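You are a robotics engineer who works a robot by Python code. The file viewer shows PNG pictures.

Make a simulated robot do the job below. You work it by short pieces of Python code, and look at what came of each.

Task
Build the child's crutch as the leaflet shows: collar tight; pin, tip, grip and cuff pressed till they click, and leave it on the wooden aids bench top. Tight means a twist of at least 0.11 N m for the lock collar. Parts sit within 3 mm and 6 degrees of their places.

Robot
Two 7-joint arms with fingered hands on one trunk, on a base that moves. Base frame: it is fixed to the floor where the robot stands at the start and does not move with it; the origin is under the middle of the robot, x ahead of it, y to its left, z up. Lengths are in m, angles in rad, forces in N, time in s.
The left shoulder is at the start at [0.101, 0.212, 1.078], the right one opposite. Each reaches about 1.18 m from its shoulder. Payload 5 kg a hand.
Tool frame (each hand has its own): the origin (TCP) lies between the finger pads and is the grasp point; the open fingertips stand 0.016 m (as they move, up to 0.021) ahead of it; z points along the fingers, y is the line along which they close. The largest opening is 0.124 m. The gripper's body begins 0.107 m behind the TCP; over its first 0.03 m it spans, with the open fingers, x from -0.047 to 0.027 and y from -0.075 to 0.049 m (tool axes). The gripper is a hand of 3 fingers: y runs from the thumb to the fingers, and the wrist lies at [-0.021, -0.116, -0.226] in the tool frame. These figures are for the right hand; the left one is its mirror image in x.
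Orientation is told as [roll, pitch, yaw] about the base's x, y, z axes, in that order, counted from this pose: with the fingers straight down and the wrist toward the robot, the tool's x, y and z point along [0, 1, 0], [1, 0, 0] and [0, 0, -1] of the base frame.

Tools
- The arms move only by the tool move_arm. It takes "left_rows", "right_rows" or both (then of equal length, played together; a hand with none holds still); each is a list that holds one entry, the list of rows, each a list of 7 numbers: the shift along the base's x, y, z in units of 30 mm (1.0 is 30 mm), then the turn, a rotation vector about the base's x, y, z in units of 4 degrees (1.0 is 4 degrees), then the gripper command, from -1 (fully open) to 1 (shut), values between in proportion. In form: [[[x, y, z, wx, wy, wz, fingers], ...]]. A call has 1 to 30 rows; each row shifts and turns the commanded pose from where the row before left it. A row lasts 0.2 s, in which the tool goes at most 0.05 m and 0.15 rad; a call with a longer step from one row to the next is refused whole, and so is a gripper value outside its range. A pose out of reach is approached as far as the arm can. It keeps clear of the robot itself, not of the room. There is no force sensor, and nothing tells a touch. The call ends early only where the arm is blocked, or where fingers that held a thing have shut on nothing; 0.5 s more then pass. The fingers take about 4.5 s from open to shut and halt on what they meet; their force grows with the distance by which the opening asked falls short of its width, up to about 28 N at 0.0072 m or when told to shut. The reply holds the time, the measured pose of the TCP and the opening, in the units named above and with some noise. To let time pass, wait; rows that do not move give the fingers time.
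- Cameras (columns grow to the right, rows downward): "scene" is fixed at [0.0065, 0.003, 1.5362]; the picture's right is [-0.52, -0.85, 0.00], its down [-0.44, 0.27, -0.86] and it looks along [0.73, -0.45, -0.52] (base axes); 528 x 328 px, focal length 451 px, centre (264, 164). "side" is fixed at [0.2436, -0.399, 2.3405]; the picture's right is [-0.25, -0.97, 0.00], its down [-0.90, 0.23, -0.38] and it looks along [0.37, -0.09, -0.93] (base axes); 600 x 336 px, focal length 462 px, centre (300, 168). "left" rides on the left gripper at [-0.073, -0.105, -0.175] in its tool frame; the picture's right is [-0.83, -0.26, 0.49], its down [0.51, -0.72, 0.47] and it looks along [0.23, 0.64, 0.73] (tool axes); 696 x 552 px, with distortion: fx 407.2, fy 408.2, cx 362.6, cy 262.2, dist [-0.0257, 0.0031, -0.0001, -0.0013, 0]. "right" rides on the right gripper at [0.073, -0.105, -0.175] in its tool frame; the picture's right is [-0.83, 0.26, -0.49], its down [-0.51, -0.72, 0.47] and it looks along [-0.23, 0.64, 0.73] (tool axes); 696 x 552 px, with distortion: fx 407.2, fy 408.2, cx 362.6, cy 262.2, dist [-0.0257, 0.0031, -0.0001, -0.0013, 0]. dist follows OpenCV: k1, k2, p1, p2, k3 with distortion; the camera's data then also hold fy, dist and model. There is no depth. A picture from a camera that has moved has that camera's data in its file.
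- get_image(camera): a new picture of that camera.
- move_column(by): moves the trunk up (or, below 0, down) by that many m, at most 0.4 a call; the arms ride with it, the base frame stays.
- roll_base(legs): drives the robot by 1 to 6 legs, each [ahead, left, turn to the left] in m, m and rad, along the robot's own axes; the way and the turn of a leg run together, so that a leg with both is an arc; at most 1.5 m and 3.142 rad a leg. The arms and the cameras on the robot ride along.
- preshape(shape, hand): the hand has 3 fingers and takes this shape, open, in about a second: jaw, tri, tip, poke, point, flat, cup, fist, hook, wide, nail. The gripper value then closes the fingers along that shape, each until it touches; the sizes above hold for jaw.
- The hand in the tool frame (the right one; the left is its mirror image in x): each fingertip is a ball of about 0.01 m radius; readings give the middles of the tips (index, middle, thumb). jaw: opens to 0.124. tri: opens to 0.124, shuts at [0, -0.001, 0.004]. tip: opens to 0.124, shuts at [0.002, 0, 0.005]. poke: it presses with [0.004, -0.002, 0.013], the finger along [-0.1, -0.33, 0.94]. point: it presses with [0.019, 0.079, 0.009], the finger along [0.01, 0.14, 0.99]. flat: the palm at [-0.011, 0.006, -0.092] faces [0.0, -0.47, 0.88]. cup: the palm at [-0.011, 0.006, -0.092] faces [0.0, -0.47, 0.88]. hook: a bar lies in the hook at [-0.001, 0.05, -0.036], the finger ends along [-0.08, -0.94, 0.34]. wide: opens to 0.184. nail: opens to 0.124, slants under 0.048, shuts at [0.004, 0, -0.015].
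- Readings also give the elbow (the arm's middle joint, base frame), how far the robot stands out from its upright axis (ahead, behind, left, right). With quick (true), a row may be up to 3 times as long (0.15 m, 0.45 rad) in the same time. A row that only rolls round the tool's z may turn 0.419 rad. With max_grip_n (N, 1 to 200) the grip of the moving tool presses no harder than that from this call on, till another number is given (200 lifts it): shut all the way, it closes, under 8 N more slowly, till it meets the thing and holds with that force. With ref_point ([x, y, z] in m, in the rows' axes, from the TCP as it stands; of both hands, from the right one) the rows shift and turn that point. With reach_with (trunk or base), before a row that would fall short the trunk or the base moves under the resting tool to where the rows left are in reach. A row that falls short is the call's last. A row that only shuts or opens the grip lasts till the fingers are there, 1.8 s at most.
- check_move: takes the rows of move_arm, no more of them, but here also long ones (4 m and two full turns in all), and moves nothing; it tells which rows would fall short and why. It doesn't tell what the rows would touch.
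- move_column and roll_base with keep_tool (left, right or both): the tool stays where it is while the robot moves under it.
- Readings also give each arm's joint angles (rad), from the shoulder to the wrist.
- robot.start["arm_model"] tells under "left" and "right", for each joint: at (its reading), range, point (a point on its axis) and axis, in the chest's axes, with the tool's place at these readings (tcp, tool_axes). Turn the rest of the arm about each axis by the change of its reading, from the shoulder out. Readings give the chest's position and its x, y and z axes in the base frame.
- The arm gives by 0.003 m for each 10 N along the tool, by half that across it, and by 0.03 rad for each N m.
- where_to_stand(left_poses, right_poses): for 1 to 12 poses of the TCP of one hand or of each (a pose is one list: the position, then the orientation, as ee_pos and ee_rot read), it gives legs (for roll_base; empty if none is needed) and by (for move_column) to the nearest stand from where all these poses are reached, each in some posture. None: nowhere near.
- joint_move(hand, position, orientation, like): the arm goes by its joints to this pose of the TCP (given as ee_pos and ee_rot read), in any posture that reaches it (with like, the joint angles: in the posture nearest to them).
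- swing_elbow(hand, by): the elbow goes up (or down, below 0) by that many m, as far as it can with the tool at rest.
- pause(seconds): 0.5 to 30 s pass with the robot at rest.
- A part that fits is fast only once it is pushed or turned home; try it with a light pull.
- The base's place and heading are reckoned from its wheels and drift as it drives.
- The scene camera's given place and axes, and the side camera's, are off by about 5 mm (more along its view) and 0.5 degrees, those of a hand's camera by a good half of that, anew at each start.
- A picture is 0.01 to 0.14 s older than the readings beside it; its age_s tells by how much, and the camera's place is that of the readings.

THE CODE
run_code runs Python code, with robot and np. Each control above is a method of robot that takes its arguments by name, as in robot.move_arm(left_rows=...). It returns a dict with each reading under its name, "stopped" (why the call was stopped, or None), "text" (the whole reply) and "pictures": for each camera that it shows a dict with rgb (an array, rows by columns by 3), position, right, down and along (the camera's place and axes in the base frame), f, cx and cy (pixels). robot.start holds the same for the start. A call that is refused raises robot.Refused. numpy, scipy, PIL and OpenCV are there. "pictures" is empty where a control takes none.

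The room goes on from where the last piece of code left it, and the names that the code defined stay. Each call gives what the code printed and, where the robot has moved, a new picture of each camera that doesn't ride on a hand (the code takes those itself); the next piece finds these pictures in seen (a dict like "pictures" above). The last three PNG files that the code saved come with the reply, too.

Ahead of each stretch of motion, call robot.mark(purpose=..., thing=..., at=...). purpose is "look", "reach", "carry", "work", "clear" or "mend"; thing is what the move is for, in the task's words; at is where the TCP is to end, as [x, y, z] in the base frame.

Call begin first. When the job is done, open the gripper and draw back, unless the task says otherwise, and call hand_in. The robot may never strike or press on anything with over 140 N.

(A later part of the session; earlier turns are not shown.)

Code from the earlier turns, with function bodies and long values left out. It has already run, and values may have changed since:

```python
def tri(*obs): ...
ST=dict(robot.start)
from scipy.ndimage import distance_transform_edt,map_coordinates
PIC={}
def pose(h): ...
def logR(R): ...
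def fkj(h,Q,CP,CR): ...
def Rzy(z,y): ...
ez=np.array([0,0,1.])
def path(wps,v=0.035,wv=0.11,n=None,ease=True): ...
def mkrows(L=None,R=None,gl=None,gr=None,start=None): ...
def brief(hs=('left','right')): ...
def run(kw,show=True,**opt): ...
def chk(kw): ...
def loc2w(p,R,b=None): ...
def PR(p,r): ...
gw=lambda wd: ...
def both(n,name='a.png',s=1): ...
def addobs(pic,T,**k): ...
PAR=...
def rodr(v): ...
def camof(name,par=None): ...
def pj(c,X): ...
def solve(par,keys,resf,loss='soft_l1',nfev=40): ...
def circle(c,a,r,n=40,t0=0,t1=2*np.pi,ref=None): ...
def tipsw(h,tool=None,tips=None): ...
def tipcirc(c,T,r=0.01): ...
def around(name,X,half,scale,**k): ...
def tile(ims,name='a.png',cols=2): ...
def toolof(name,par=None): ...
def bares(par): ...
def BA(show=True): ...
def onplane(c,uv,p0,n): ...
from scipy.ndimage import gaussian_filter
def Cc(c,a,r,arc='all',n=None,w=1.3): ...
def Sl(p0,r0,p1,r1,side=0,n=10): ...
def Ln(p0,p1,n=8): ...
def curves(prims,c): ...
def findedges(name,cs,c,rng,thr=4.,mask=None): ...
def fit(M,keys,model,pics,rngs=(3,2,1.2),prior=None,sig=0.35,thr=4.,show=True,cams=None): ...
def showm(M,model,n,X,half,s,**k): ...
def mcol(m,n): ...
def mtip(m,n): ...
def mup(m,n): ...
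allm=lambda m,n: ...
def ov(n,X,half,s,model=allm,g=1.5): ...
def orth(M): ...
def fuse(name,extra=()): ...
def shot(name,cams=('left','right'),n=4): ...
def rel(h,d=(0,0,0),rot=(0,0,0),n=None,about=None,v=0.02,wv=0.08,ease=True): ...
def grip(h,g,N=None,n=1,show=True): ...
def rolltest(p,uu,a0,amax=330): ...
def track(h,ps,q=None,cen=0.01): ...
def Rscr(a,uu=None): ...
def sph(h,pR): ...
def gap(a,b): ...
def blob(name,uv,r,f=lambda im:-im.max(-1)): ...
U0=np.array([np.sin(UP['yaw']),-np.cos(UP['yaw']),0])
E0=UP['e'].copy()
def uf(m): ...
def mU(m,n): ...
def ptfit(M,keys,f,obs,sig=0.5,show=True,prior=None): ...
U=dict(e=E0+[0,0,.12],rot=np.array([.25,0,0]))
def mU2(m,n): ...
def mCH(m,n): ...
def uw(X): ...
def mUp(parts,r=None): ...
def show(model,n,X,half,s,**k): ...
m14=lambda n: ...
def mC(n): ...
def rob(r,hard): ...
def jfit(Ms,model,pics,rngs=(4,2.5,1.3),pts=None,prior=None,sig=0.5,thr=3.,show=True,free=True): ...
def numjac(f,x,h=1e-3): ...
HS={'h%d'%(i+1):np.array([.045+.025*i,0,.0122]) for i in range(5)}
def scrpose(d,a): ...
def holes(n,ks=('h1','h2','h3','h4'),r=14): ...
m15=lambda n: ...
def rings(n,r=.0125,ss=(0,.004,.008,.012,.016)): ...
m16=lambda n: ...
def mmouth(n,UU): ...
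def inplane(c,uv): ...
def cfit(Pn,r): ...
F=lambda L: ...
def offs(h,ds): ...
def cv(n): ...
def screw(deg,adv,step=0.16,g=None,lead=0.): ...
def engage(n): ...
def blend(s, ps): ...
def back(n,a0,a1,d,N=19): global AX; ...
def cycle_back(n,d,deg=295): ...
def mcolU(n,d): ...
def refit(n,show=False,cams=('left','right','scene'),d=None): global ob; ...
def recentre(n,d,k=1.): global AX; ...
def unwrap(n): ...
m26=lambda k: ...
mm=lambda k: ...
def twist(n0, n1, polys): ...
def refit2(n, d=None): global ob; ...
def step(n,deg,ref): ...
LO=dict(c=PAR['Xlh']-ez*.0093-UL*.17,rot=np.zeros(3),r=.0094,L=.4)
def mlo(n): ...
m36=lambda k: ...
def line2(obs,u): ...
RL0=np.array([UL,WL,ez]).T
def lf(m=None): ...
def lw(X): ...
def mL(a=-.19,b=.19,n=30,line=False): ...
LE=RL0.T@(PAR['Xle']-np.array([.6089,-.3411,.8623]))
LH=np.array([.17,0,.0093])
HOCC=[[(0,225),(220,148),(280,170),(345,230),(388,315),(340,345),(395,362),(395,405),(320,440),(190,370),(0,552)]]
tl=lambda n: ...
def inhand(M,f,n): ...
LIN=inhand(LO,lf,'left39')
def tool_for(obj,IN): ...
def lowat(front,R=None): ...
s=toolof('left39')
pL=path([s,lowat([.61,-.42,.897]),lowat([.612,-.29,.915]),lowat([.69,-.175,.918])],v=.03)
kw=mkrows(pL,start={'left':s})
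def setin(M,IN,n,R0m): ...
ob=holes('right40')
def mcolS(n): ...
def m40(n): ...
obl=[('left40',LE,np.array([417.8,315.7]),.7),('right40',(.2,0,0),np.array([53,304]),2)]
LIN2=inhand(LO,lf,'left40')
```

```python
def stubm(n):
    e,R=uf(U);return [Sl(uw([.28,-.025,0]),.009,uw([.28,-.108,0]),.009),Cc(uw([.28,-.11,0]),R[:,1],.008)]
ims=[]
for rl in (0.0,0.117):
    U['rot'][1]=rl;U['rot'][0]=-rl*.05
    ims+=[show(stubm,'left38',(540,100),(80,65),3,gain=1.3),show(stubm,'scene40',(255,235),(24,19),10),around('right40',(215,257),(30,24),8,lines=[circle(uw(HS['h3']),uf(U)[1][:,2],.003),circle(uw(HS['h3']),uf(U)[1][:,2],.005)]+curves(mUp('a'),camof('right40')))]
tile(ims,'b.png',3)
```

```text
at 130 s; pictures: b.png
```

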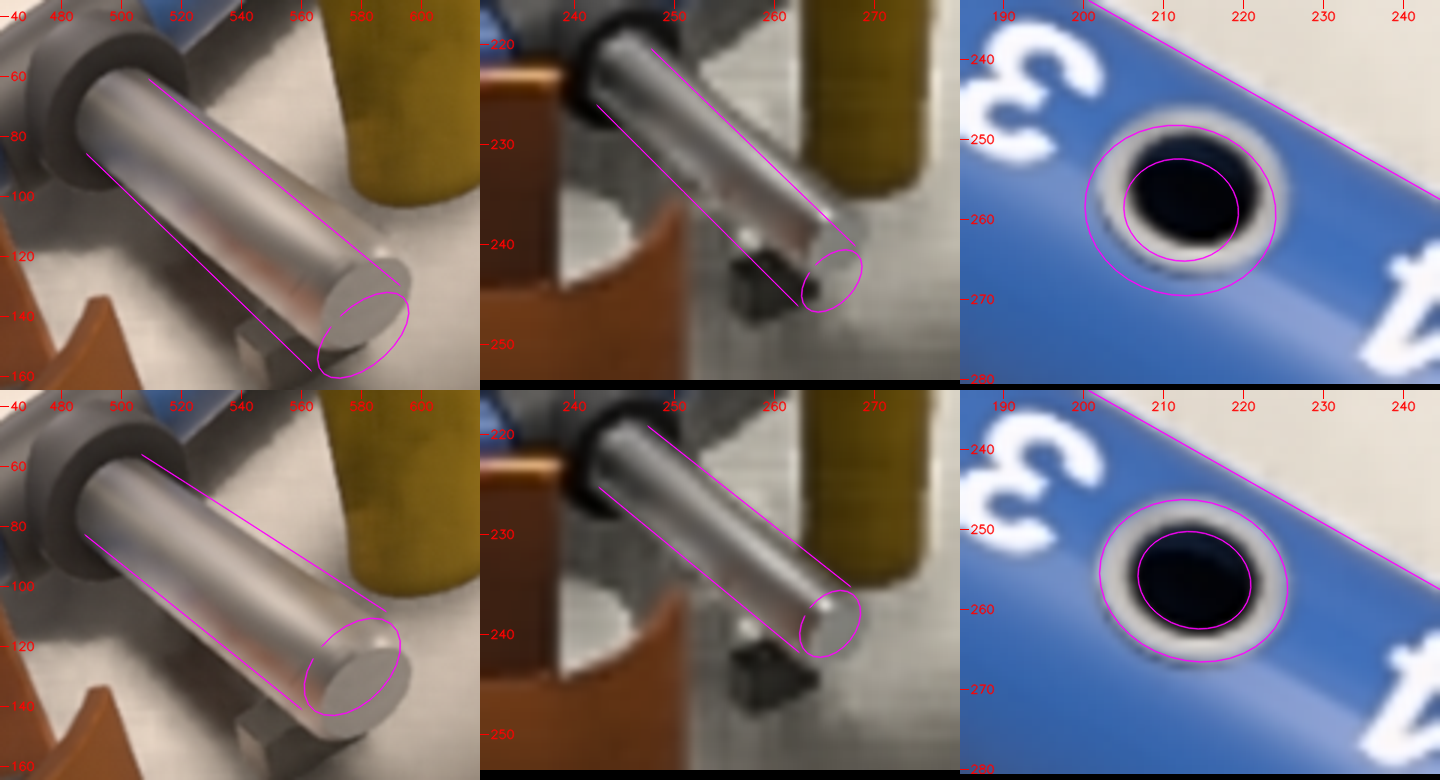

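```python
U['rot']=np.array([-0.003,.06,.001]);e,RU=uf(U);LIN=LIN2
s=toolof('left40');fr=lambda d:e+RU[:,0]*d
pL=path([s,lowat(fr(-.02)+[-.02,0,.036],RU),lowat(fr(-.035)+[0,0,.008],RU),lowat(fr(-.018),RU)],v=.02)
robot.mark(purpose='carry',thing='lower tube',at=pL[-1][0].tolist())
run(mkrows(pL,start={'left':s}));shot('41',('left','right','scene','side'),8);print(pL[-1][0],toolof('left41')[0],logR(toolof('left41')[1]@pL[-1][1].T))
setin(LO,LIN,'left41',RL0);PIC['left41']['occ']=HOCC
def m41(n):
    cam=PIC[n]['cam']
    if cam=='left': return m40(n)
    return mL(-.04,.195,40)+mcolS(n)+[Sl(uw([.02,0,0]),.0123,uw([.06 if cam=='side' else .13,0,0]),.0123)]
tile([show(m41,'left41',(600,220),(96,75),4,gain=1.4),show(m41,'scene41',(112,268),(32,25),12),show(m41,'side41',(170,223),(32,25),12)],'b.png')
```

```text
t 132.5 stopped: None
left [0.7236, 0.2071, 0.8864] [-0.022, 0.163, 0.064] w 0.012 q [1.747, 1.251, -1.597, 1.815, 1.103, -0.963, 0.794] elb [0.2679, 0.4355, 1.2309]
left joints allow a turn about the tool's z of : [3.316, -2.443]
[0.7247 0.2069 0.8856] [0.7239 0.2073 0.8857] [ 0.004  -0.004  -0.0003]
at 132 s; pictures: scene, side, b.png
```

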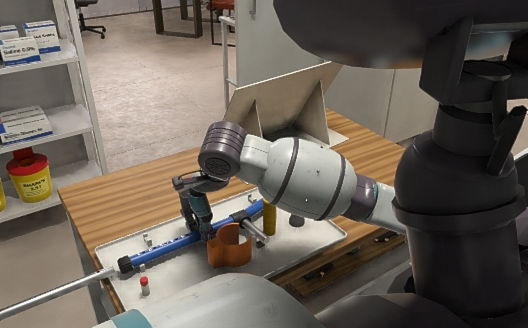

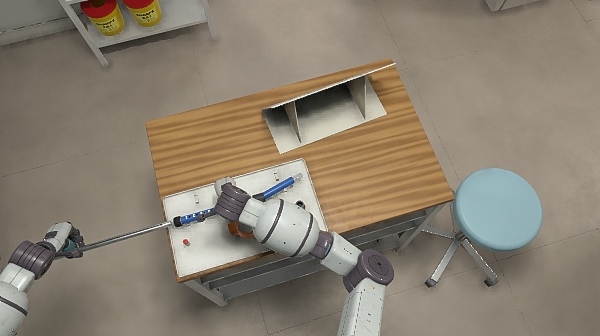

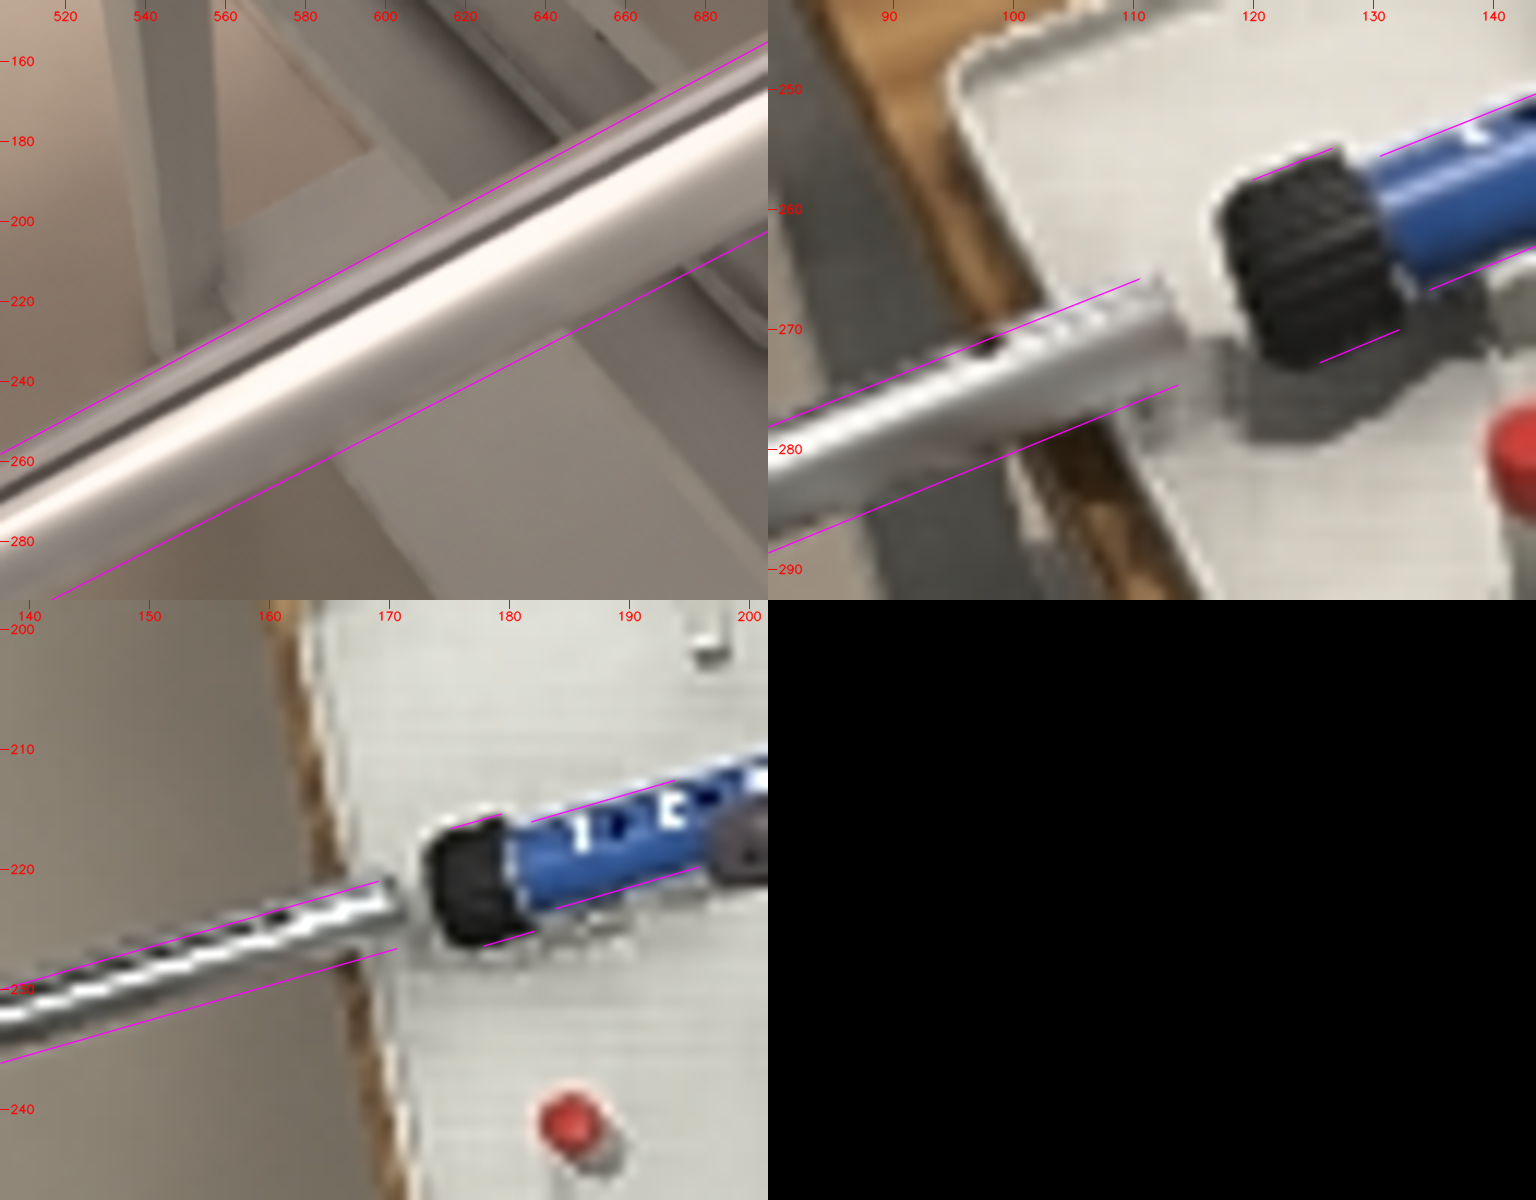

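```python
print(ST['left_fingertips'])
def lineroll(n,a=-.05,b=.1):
    c=camof(n);A=np.linspace(-.7,.9,161);im=PIC[n]['rgb'].mean(-1);v=[]
    for an in A:
        uv=pj(c,np.array([lw([x,.0096*np.sin(an),.0096*np.cos(an)]) for x in np.linspace(a,b,40)]));v.append(map_coordinates(im,[uv[:,1],uv[:,0]],order=1).mean())
    v=np.array(v);return A[np.argmin(v-gaussian_filter(v,15))]
le=np.array([415,313.])
jfit([(LO,['c','rot'])],lambda n:m40(n) if n[0]=='l' else mL(-.04,.195,40),['left41','scene41','side41'],rngs=(4,2.5,1.3),prior=lambda:np.r_[(tl('left41')-[-.0016,-.0007,.0089])/[.0005,.001,.002],(LO['rot'][1]-.06)/.001],thr=2)
print(tl('left41'),'front rel',RU.T@(lw([.2,0,0])-e),'roll',lineroll('left41'))
tile([around('left%d'%n,(375,345),60,4,gain=1.6) for n in (39,40,41)],'b.png',3)
```

```text
[[-0.0071, 0.0148, 0.0052], [0.0152, 0.016, 0.0042], [-0.0002, -0.0166, 0.0037]]
left41 61/82 0.09 | scene41 30/80 0.37 | side41 77/80 0.42
  c [728.  111.6 874.2]+-[0.6 0.9 0.8]  rot [17.7 60.  16.9]+-[4.6 1.  2.4]  n_left41 [-0.   0.  -0.3  0.1 -0.  -0. ]
[-0.0016 -0.0006  0.0095] front rel [-0.0186  0.0039 -0.0069] roll 0.030000000000000027
at 132 s; pictures: b.png
```

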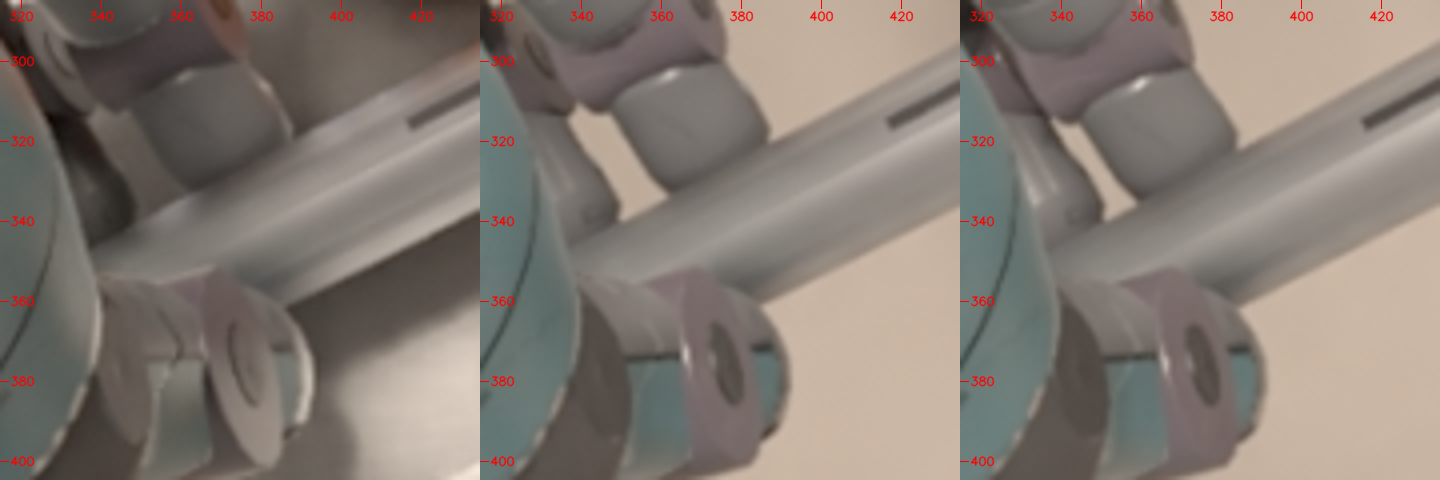

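```python
hs=blob('scene41',(97.8,271.4),2.4);hd=blob('side41',(160.8,224.),1.8);print(hs,hd)
X,er=tri((camof('scene41'),hs),(camof('side41'),hd));print(RU.T@(X-e),er)
h0s=blob('scene40',(146,253.2),2.4);h0d=blob('side40',(187.1,228.6),1.8);X0,er=tri((camof('scene40'),h0s),(camof('side40'),h0d));t,R=toolof('left40');print(X0-(t+R@(LIN[0]+LIN[1]@LH)),er)
m41b=lambda n:m41(n)+[Ln(lw([.1,0,.0096]),lw([.16,0,.0096]))]
tile([show(m41b,'left41',(660,180),(36,28),10,gain=1.4),show(m41b,'scene41',(90,278),(36,28),10),show(m41b,'side41',(150,228),(36,28),10),around('scene41',(90,278),(36,28),10)],'b.png')
```

```text
[ 97.2792 270.6354] [160.5818 223.9455]
[-0.0503  0.0034  0.0087] [0.1, 0.1]
[-0.0007  0.0006  0.0011] [0.4, 0.4]
at 132 s; pictures: b.png
```

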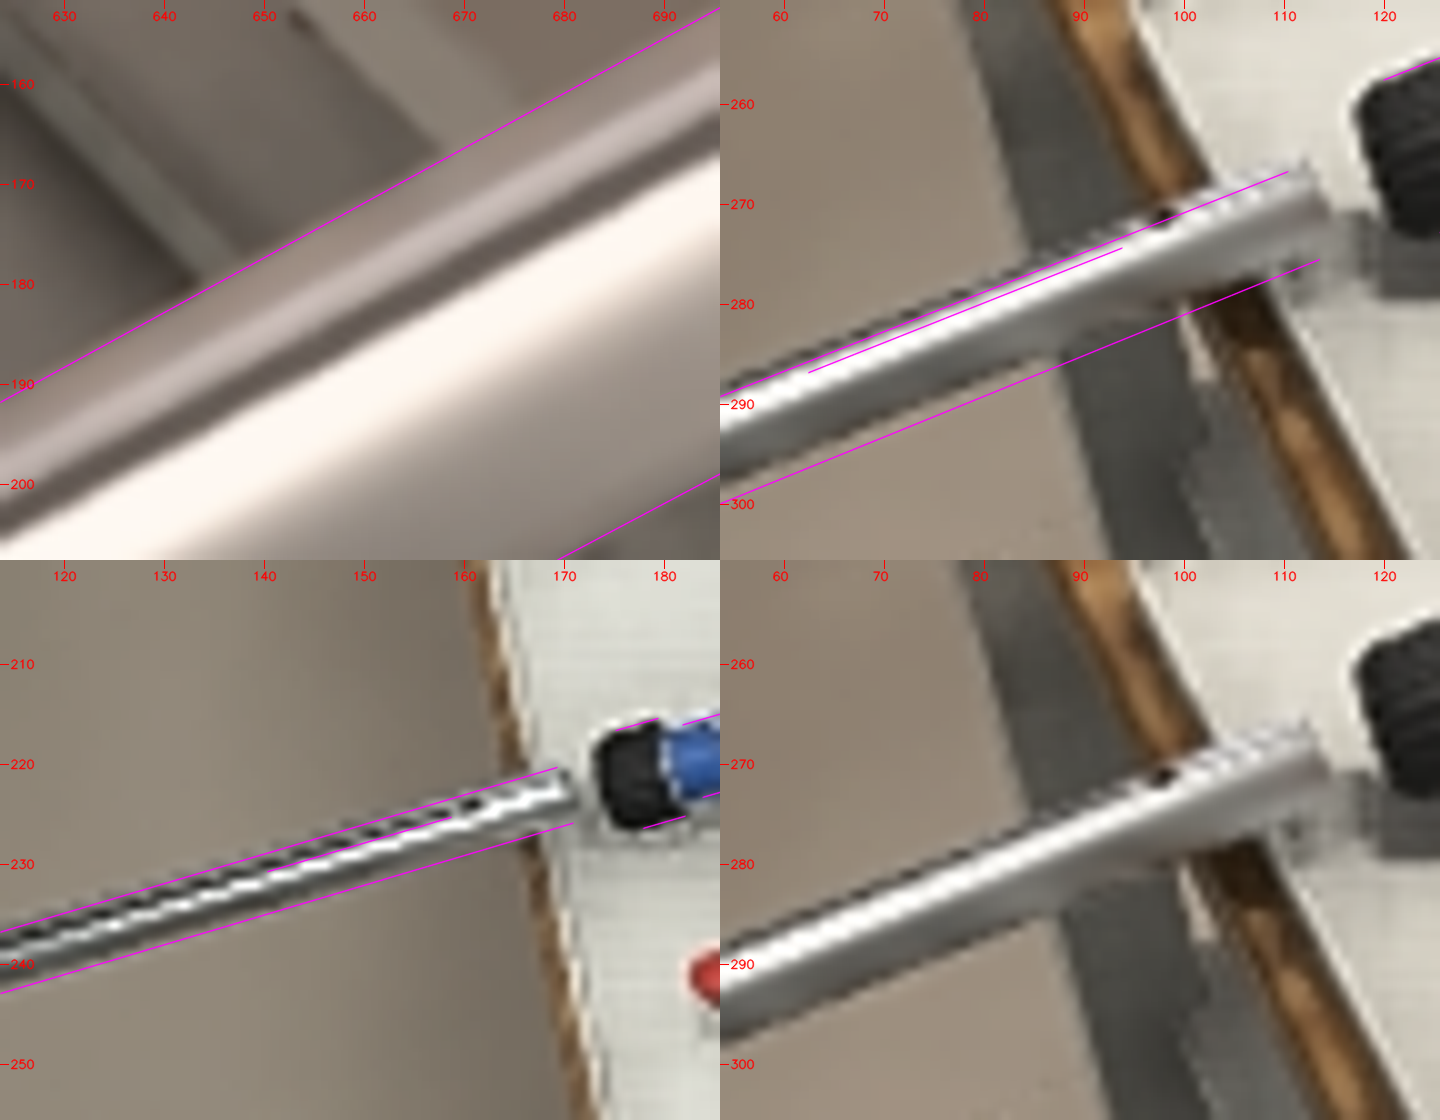

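```python
def lowfit(n,hs0,hd0):
    PIC['left'+n]['occ']=HOCC;setin(LO,LIN,'left'+n,RL0)
    def dark(nm,uv):
        im=gaussian_filter(PIC[nm]['rgb'].mean(-1),.5);s=np.arange(-1.5,1.51,.05);X,Y=np.meshgrid(uv[0]+s,uv[1]+s);v=map_coordinates(im,[Y,X],order=3);i=v.argmin();return np.array([X.flat[i],Y.flat[i]])
    o=[('scene'+n,dark('scene'+n,hs0)),('side'+n,dark('side'+n,hd0))];print(o)
    jfit([(LO,['c','rot'])],lambda k:m40(k) if k[0]=='l' else mL(-.04,.195,40),['left'+n,'scene'+n,'side'+n],rngs=(0,2.5,1.5,1.2),pts=lambda:[(k,lw(LH),uv,.25) for k,uv in o],prior=lambda:np.r_[(tl('left'+n)-[-.0016,-.0007,.0089])/[.0005,.0005,.001],(LO['rot'][1]-.08)/.01],thr=2)
    e,RU=uf(U);f=RU.T@(lw([.2,0,0])-e);b=RU.T@(lw([-.094,0,0])-e);print('front rel',f,'grasp rel',b,'roll',LO['rot'][1]+lineroll('left'+n));return f,b
shot('42',('left','right','scene','side'),8);f,b=lowfit('42',(97.8,271.3),(161,224))
tile([show(m41b,'left42',(660,180),(36,28),6,gain=1.4),show(m41b,'scene42',(100,274),(36,28),6),show(m41b,'side42',(160,226),(36,28),6)],'b.png',3)
```

```text
[('scene42', array([ 97.8 , 271.05])), ('side42', array([160.7 , 223.95]))]
left42 63/82 0.13 | scene42 63/80 0.14 | side42 61/80 0.18 | pts [0.  0.3]
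  c [728.4 112.7 876.7]+-[0.5 0.4 0.6]  rot [ 6.2 80.5 13.5]+-[3.5 9.9 2.1]  n_left42 [ 0.9  0.8  0.7 -0.3 -0.1  0.5]
front rel [-0.0196  0.0034 -0.0023] grasp rel [-0.3136 -0.0001  0.0006] roll 0.08050734073929819
at 132 s; pictures: b.png
```

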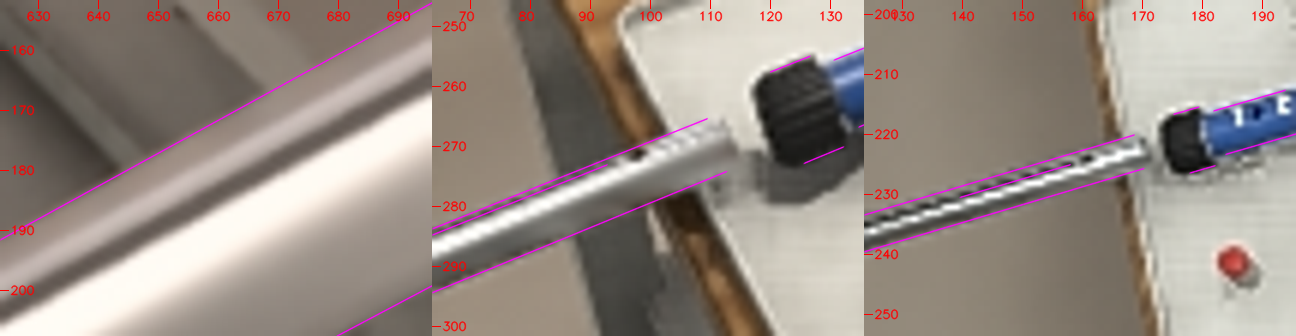

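```python
e,RU=uf(U)
def steer(df,adv,n=3):
    rot=np.cross(RU[:,0],RU@np.r_[0,df])/.294
    return rel('left',RU[:,0]*adv,rot,n=n,about=lw([-.094,0,0])+pose('left')[0]-toolof(LAST)[0])
LAST='left42';LIN=inhand(LO,lf,LAST)
run(mkrows(steer([-.0037,.0023],.009)));shot('43',('left','scene','side'),8)
pred=lambda n,d:pj(camof(n),uw([d-.03,0,.0093]))[0]
f,b=lowfit('43',pred('scene43',-.0106),pred('side43',-.0106))
tile([show(m41b,'scene43',(112,269),(30,22),10),show(m41b,'side43',(168,224),(30,22),10)],'b.png',2)
```

```text
t 133.4 stopped: None
left [0.7257, 0.1987, 0.8849] [-0.033, 0.163, 0.052] w 0.012 q [1.744, 1.244, -1.593, 1.82, 1.107, -0.958, 0.796] elb [0.2677, 0.4351, 1.2301]
left joints allow a turn about the tool's z of : [3.316, -2.443]
[('scene43', array([101.962 , 269.7429])), ('side43', array([163.3971, 223.9008]))]
left43 61/82 0.10 | scene43 62/80 0.17 | side43 61/80 0.12 | pts [0.1 0.1]
  c [728.1 104.5 876.4]+-[0.5 0.4 0.6]  rot [ 0.1 80.5  4.5]+-[3.5 9.9 2.1]  n_left43 [ 0.3  1.2  0.5 -0.2 -0.   0.1]
front rel [-0.0114  0.0009 -0.0014] grasp rel [-0.3054  0.0001 -0.0002] roll 0.08049444823717058
at 133 s; pictures: scene, side, b.png
```

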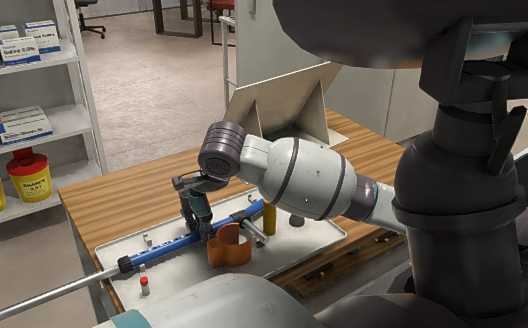

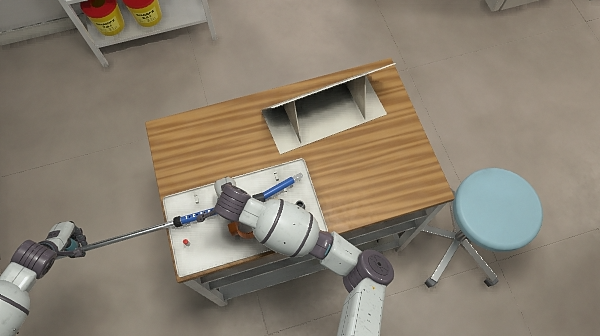

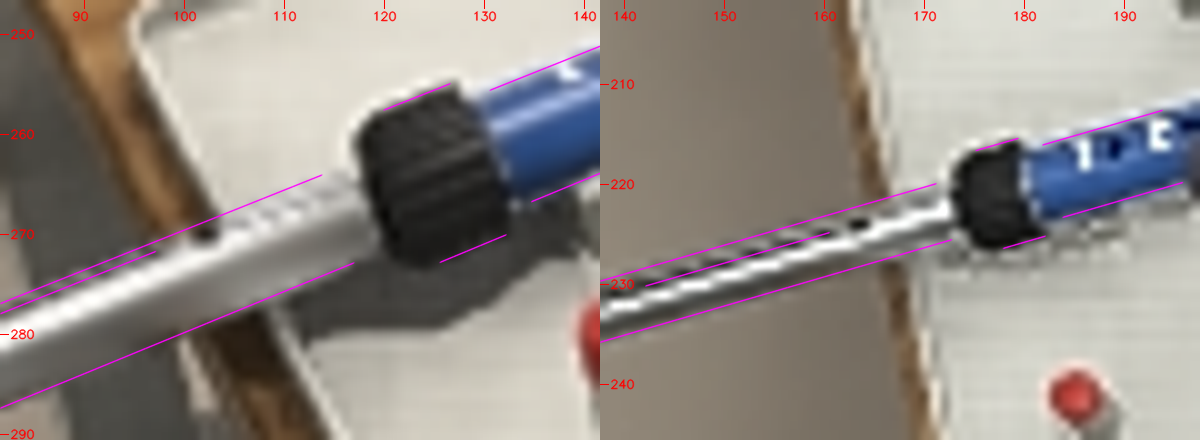

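```python
LAST='left43';LIN=inhand(LO,lf,LAST)
ps=steer([-.0011,.0014],.0005,n=1);ps+=[(ps[0][0]+RU[:,0]*d,ps[0][1]) for d in (.002,.005,.009)]
robot.mark(purpose='work',thing='lower tube',at=lowat(fr(.125),RU)[0].tolist())
run(mkrows(ps));shot('44',('left','right','scene','side'),8)
f,b=lowfit('44',pred('scene44',-.003),pred('side44',-.003))
RP2=[[(200,5),(690,5),(690,150),(620,150),(520,120),(450,130),(380,215),(300,230),(80,120),(60,60)],[(5,240),(40,240),(300,390),(300,420),(200,440),(190,545),(5,545)]]
print(twist('right42','right44',RP2))
tile([show(m41b,'scene44',(112,269),(30,22),10),show(m41b,'side44',(168,224),(30,22),10)],'b.png',2)
```

```text
t 134.6 stopped: None
left [0.726, 0.19, 0.8839] [-0.037, 0.167, 0.045] w 0.012 q [1.74, 1.234, -1.588, 1.824, 1.11, -0.963, 0.799] elb [0.2758, 0.4309, 1.2278]
left joints allow a turn about the tool's z of : [3.316, -2.443]
[('scene44', array([106.7389, 267.9226])), ('side44', array([166.0111, 223.2809]))]
left44 63/82 0.14 | scene44 65/80 0.20 | side44 60/80 0.11 | pts [0.1 0.3]
  c [728.9  95.3 876.6]+-[0.5 0.4 0.6]  rot [-3.7 79.5 -1.4]+-[3.5 9.9 2.1]  n_left44 [ 0.2  1.   0.6 -0.   0.  -0.2]
front rel [-0.0022  0.     -0.0005] grasp rel [-0.2962  0.001  -0.0004] roll 0.07948465770691163
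[-0.01  0.03 -0.05 -0.08 -0.12 -0.16]
at 135 s; pictures: scene, side, b.png
```

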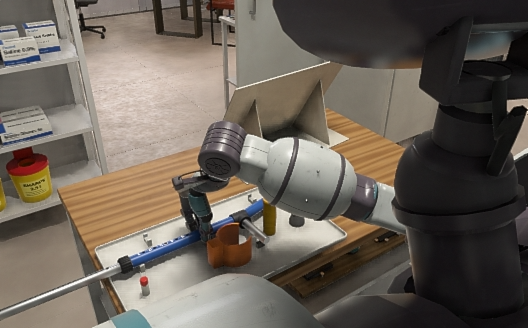

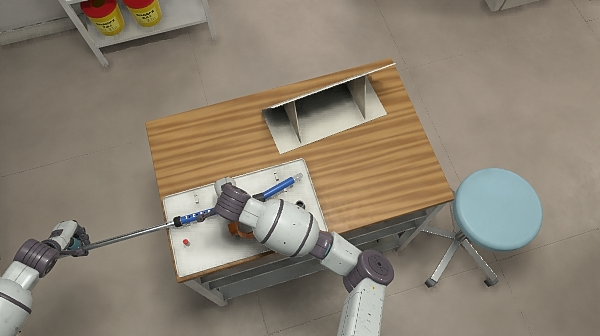

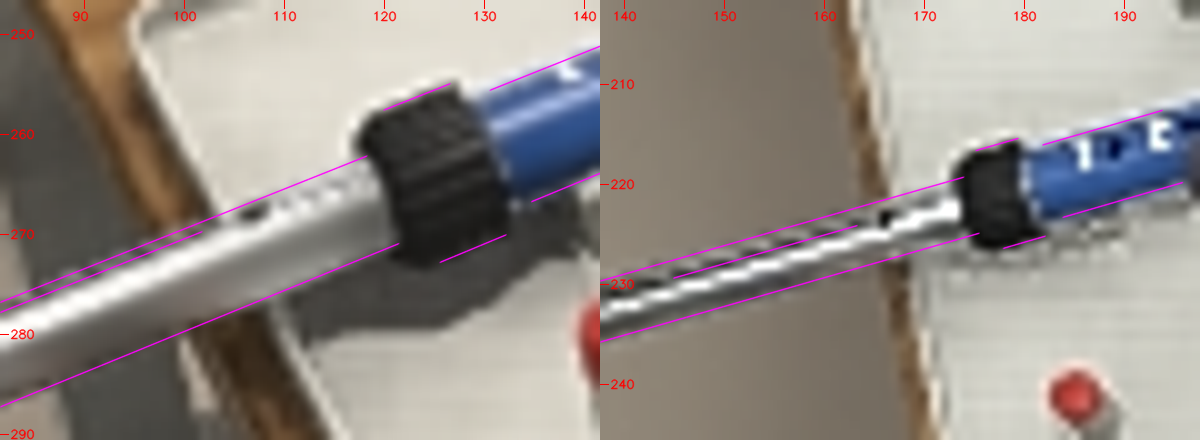

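```python
uu=RU[:,0].copy()
run(mkrows(rel('left',uu*.011-RU[:,1]*.0005,n=3)),show=False);shot('45',('right',));tw=twist('right42','right45',RP2);print(tw)
assert abs(tw[1])<0.6
run(mkrows(rel('left',uu*.0662,n=8)));shot('46',('left','right'));print(twist('right42','right46',RP2))
def hv(n,ks=('h1','h2','h3')): return [around(n,uw(HS[k]),(22,18),11,gain=2) for k in ks]
tile(hv('right42')+hv('right46'),'b.png',3)
```

```text
[-0.05  0.03 -0.   -0.09 -0.03 -0.12]
t 137.5 stopped: None
left [0.7289, 0.1127, 0.8853] [-0.038, 0.168, 0.045] w 0.0119 q [1.744, 1.14, -1.59, 1.885, 1.026, -1.04, 0.962] elb [0.3139, 0.4132, 1.2163]
left joints allow a turn about the tool's z of : [3.491, -2.269]
[-0.16  0.06  0.12  0.53 -0.15  2.16]
at 138 s; pictures: scene, side, b.png
```

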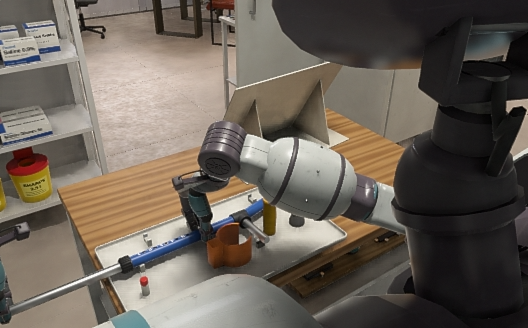

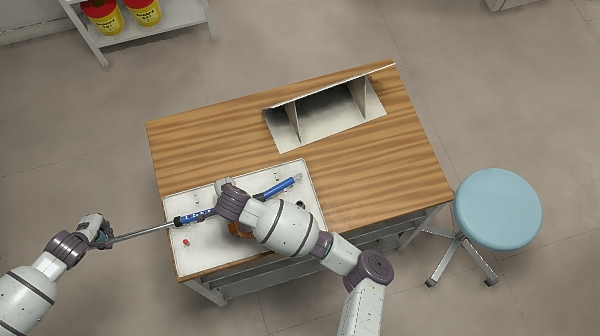

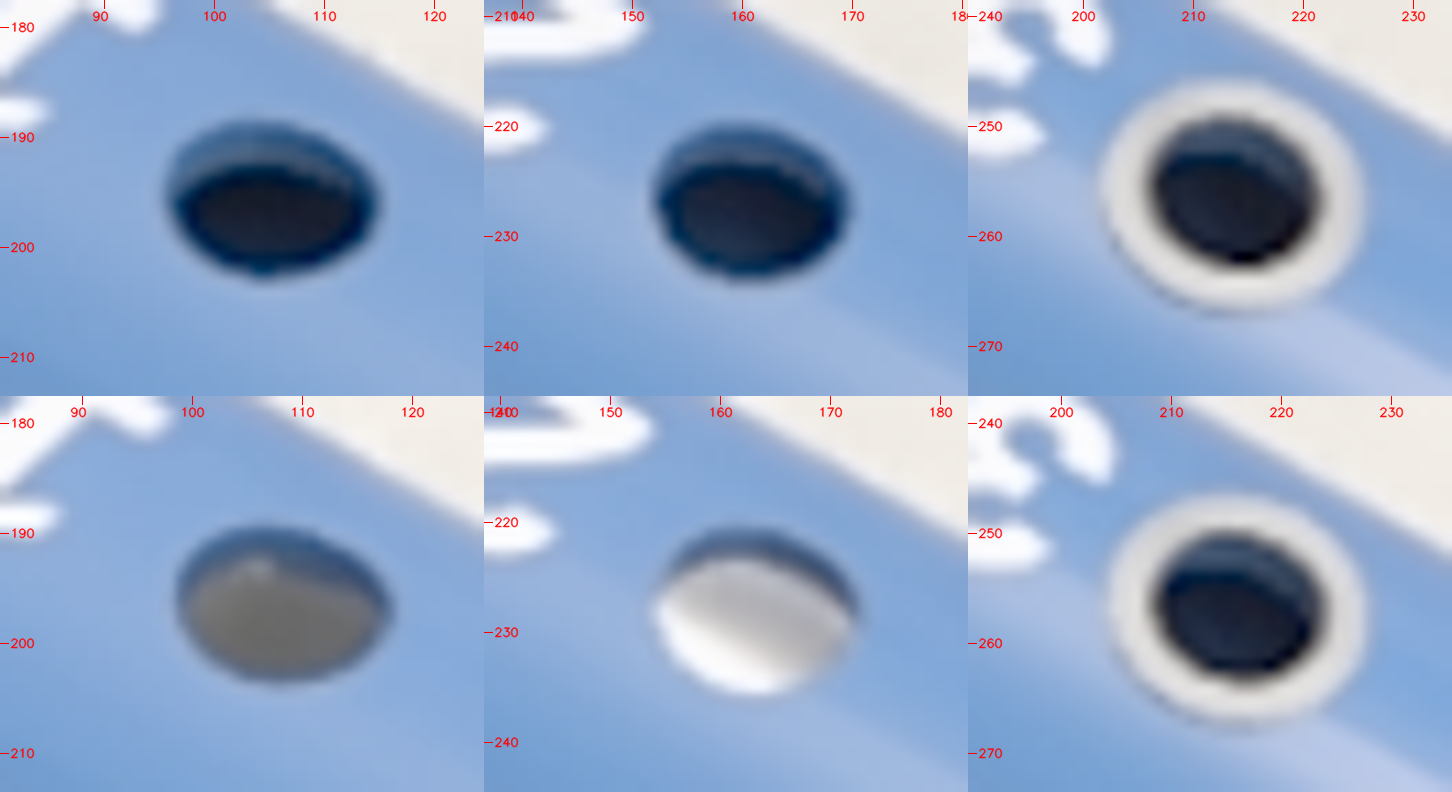

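```python
run(mkrows(rel('left',uu*.0502,n=7)));shot('47',('left','right','scene','side'));print(twist('right42','right47',RP2))
tile(hv('right47',('h1','h2','h3','h4','h5')),'b.png',3);both('47')
```

```text
t 139.2 stopped: None
left [0.7305, 0.0617, 0.8847] [-0.038, 0.168, 0.045] w 0.0119 q [1.744, 1.065, -1.593, 1.904, 0.983, -1.087, 1.054] elb [0.3444, 0.3938, 1.2118]
left joints allow a turn about the tool's z of : [3.665, -2.443]
[-0.26 -0.22  0.14  0.04  0.21  0.93]
at 139 s; pictures: scene, side, b.png, a.png
```

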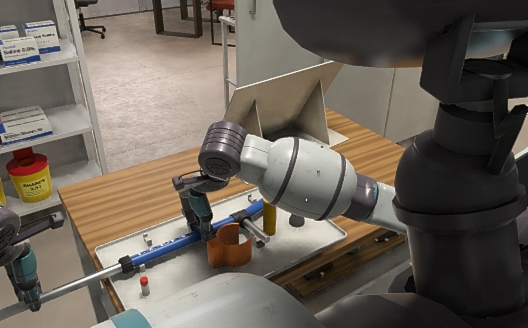

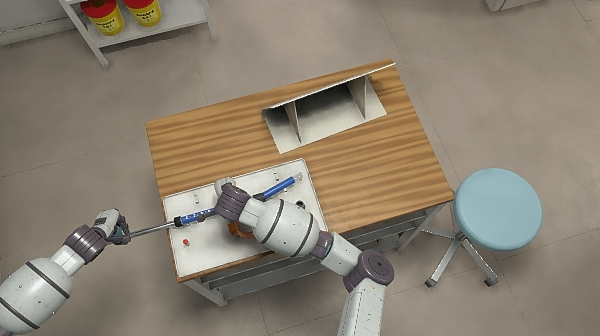

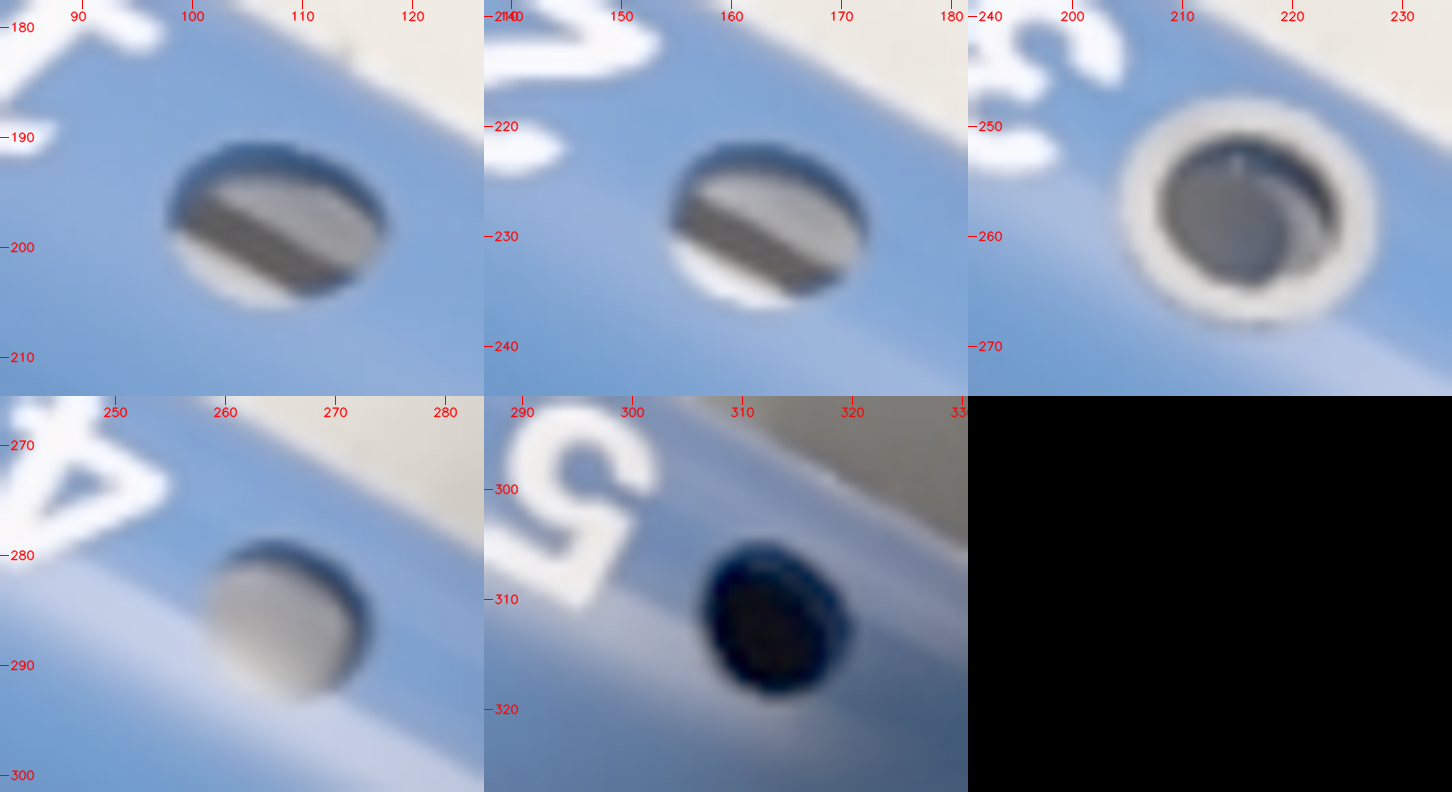

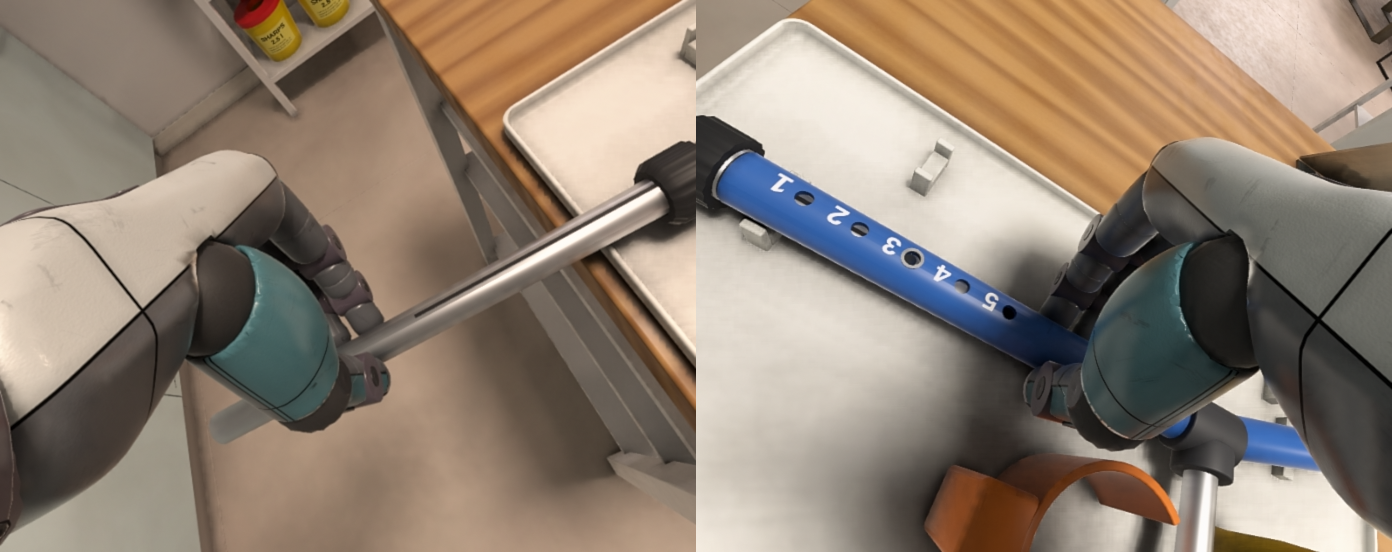

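```python
run(mkrows(rel('left',uu*.0018,n=2)));shot('48',('left','right'));print(twist('right42','right48',RP2))
def flat(n,z=.0125,half=.007):
    c=camof(n);s=np.linspace(-half,half,420);X=np.array([[uw([.095+a,-b,z]) for a in s[[0,-1]]] for b in s[[0,-1]]]);A,B_=np.meshgrid(np.linspace(0,1,420),np.linspace(0,1,420))
    Pw=X[0,0]+A.reshape(-1,1)*(X[0,1]-X[0,0])+B_.reshape(-1,1)*(X[1,0]-X[0,0]);uv=pj(c,Pw);im=PIC[n]['rgb']
    v=np.stack([map_coordinates(im[...,k],[uv[:,1],uv[:,0]],order=3) for k in range(3)],1).reshape(420,420,3);return (255*np.clip(v/255,0,1)**.55).astype(np.uint8)
tile([flat('right42'),flat('right47'),flat('right48')],'b.png',3)
```

```text
t 139.9 stopped: None
left [0.7306, 0.0605, 0.8853] [-0.038, 0.168, 0.045] w 0.0119 q [1.742, 1.063, -1.592, 1.906, 0.981, -1.091, 1.058] elb [0.3465, 0.3947, 1.2154]
left joints allow a turn about the tool's z of : [3.665, -2.094]
[-0.36 -0.17  0.17  0.28  0.13  0.93]
at 140 s; pictures: scene, side, b.png
```

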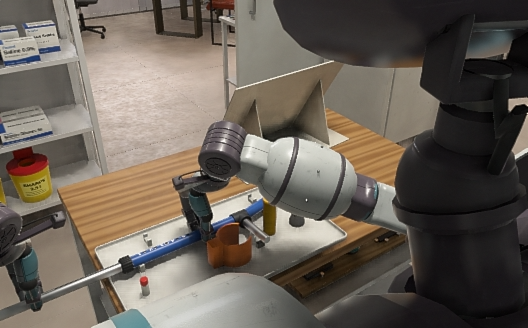

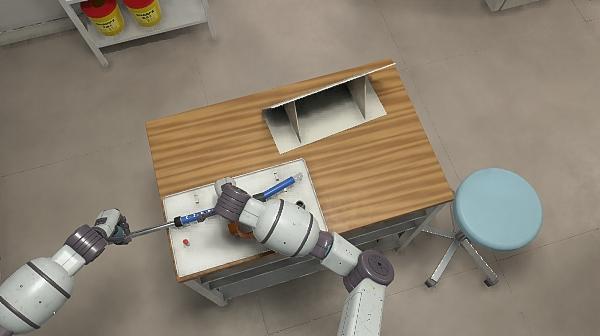

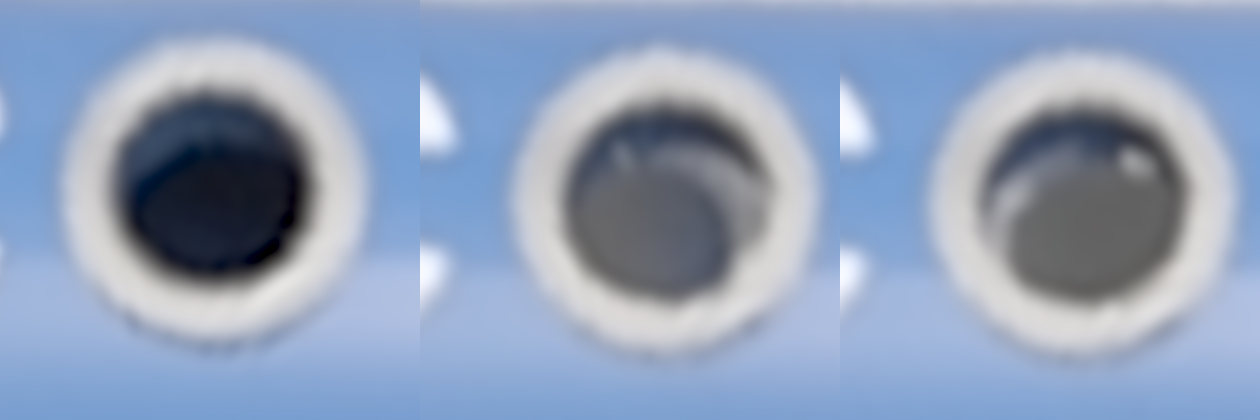

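```python
run(mkrows(rel('left',-uu*.0007,n=1)),show=False);shot('49',('right',))
robot.mark(purpose='clear',thing='lower tube',at=(pose('left')[0]+[0,0,.06]).tolist())
grip('left',gw(0.046));shot('50',('right',));print(twist('right42','right50',RP2))
PIN=dict(c=PAR['Xpin'].copy(),r=.0072,h=.011)
def mpin(n):
    c=PIN['c'];return [Cc(c-ez*.0004,ez,PIN['r']-.0003,'far'),Cc(c-ez*PIN['h'],ez,PIN['r'],'near'),Sl(c-ez*.002,PIN['r'],c-ez*.009,PIN['r'],n=5)]
jfit([(PIN,['c','r','h'])],mpin,['left9','left13','left0','left26','left30','scene3'],rngs=(3,2,1.2))
tile([flat('right48'),flat('right49'),flat('right50')]+[show(mpin,n,PIN['c']-ez*.01,30,7) for n in ('left9','left13','left26')],'b.png',3)
```

```text
t 141.7 left width 0.0441 [[-0.009, 0.0317, 0.005], [0.0164, 0.0326, 0.0054], [-0.0001, -0.0324, 0.0042]]
[-0.34 -0.02  0.16  0.72  0.4   0.79]
left9 34/34 0.18 | left13 33/34 0.14 | left0 34/34 0.28 | left26 19/34 0.26 | left30 19/34 0.47 | scene3 29/34 0.27
  c [ 664.  -126.5  895. ]+-[0.4 0.4 0.5]  r 7.5+-[0.1]  h 12.5+-[0.2]  n_left9 [ 1.3 -0.1 -0.3  0.1 -0.4  0.6]  n_left13 [-0.8  0.6  0.1  0.1  0.1 -0.4]  n_left0 [ 0.2  0.   0.2  0.  -0.1  0. ]  n_left26 [-0.2 -0.1 -0.8  0.1 -0.1 -0. ]  n_left30 [-0.8  0.   0.4 -0.1  0.3 -0.1]
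at 142 s; pictures: scene, side, b.png
```

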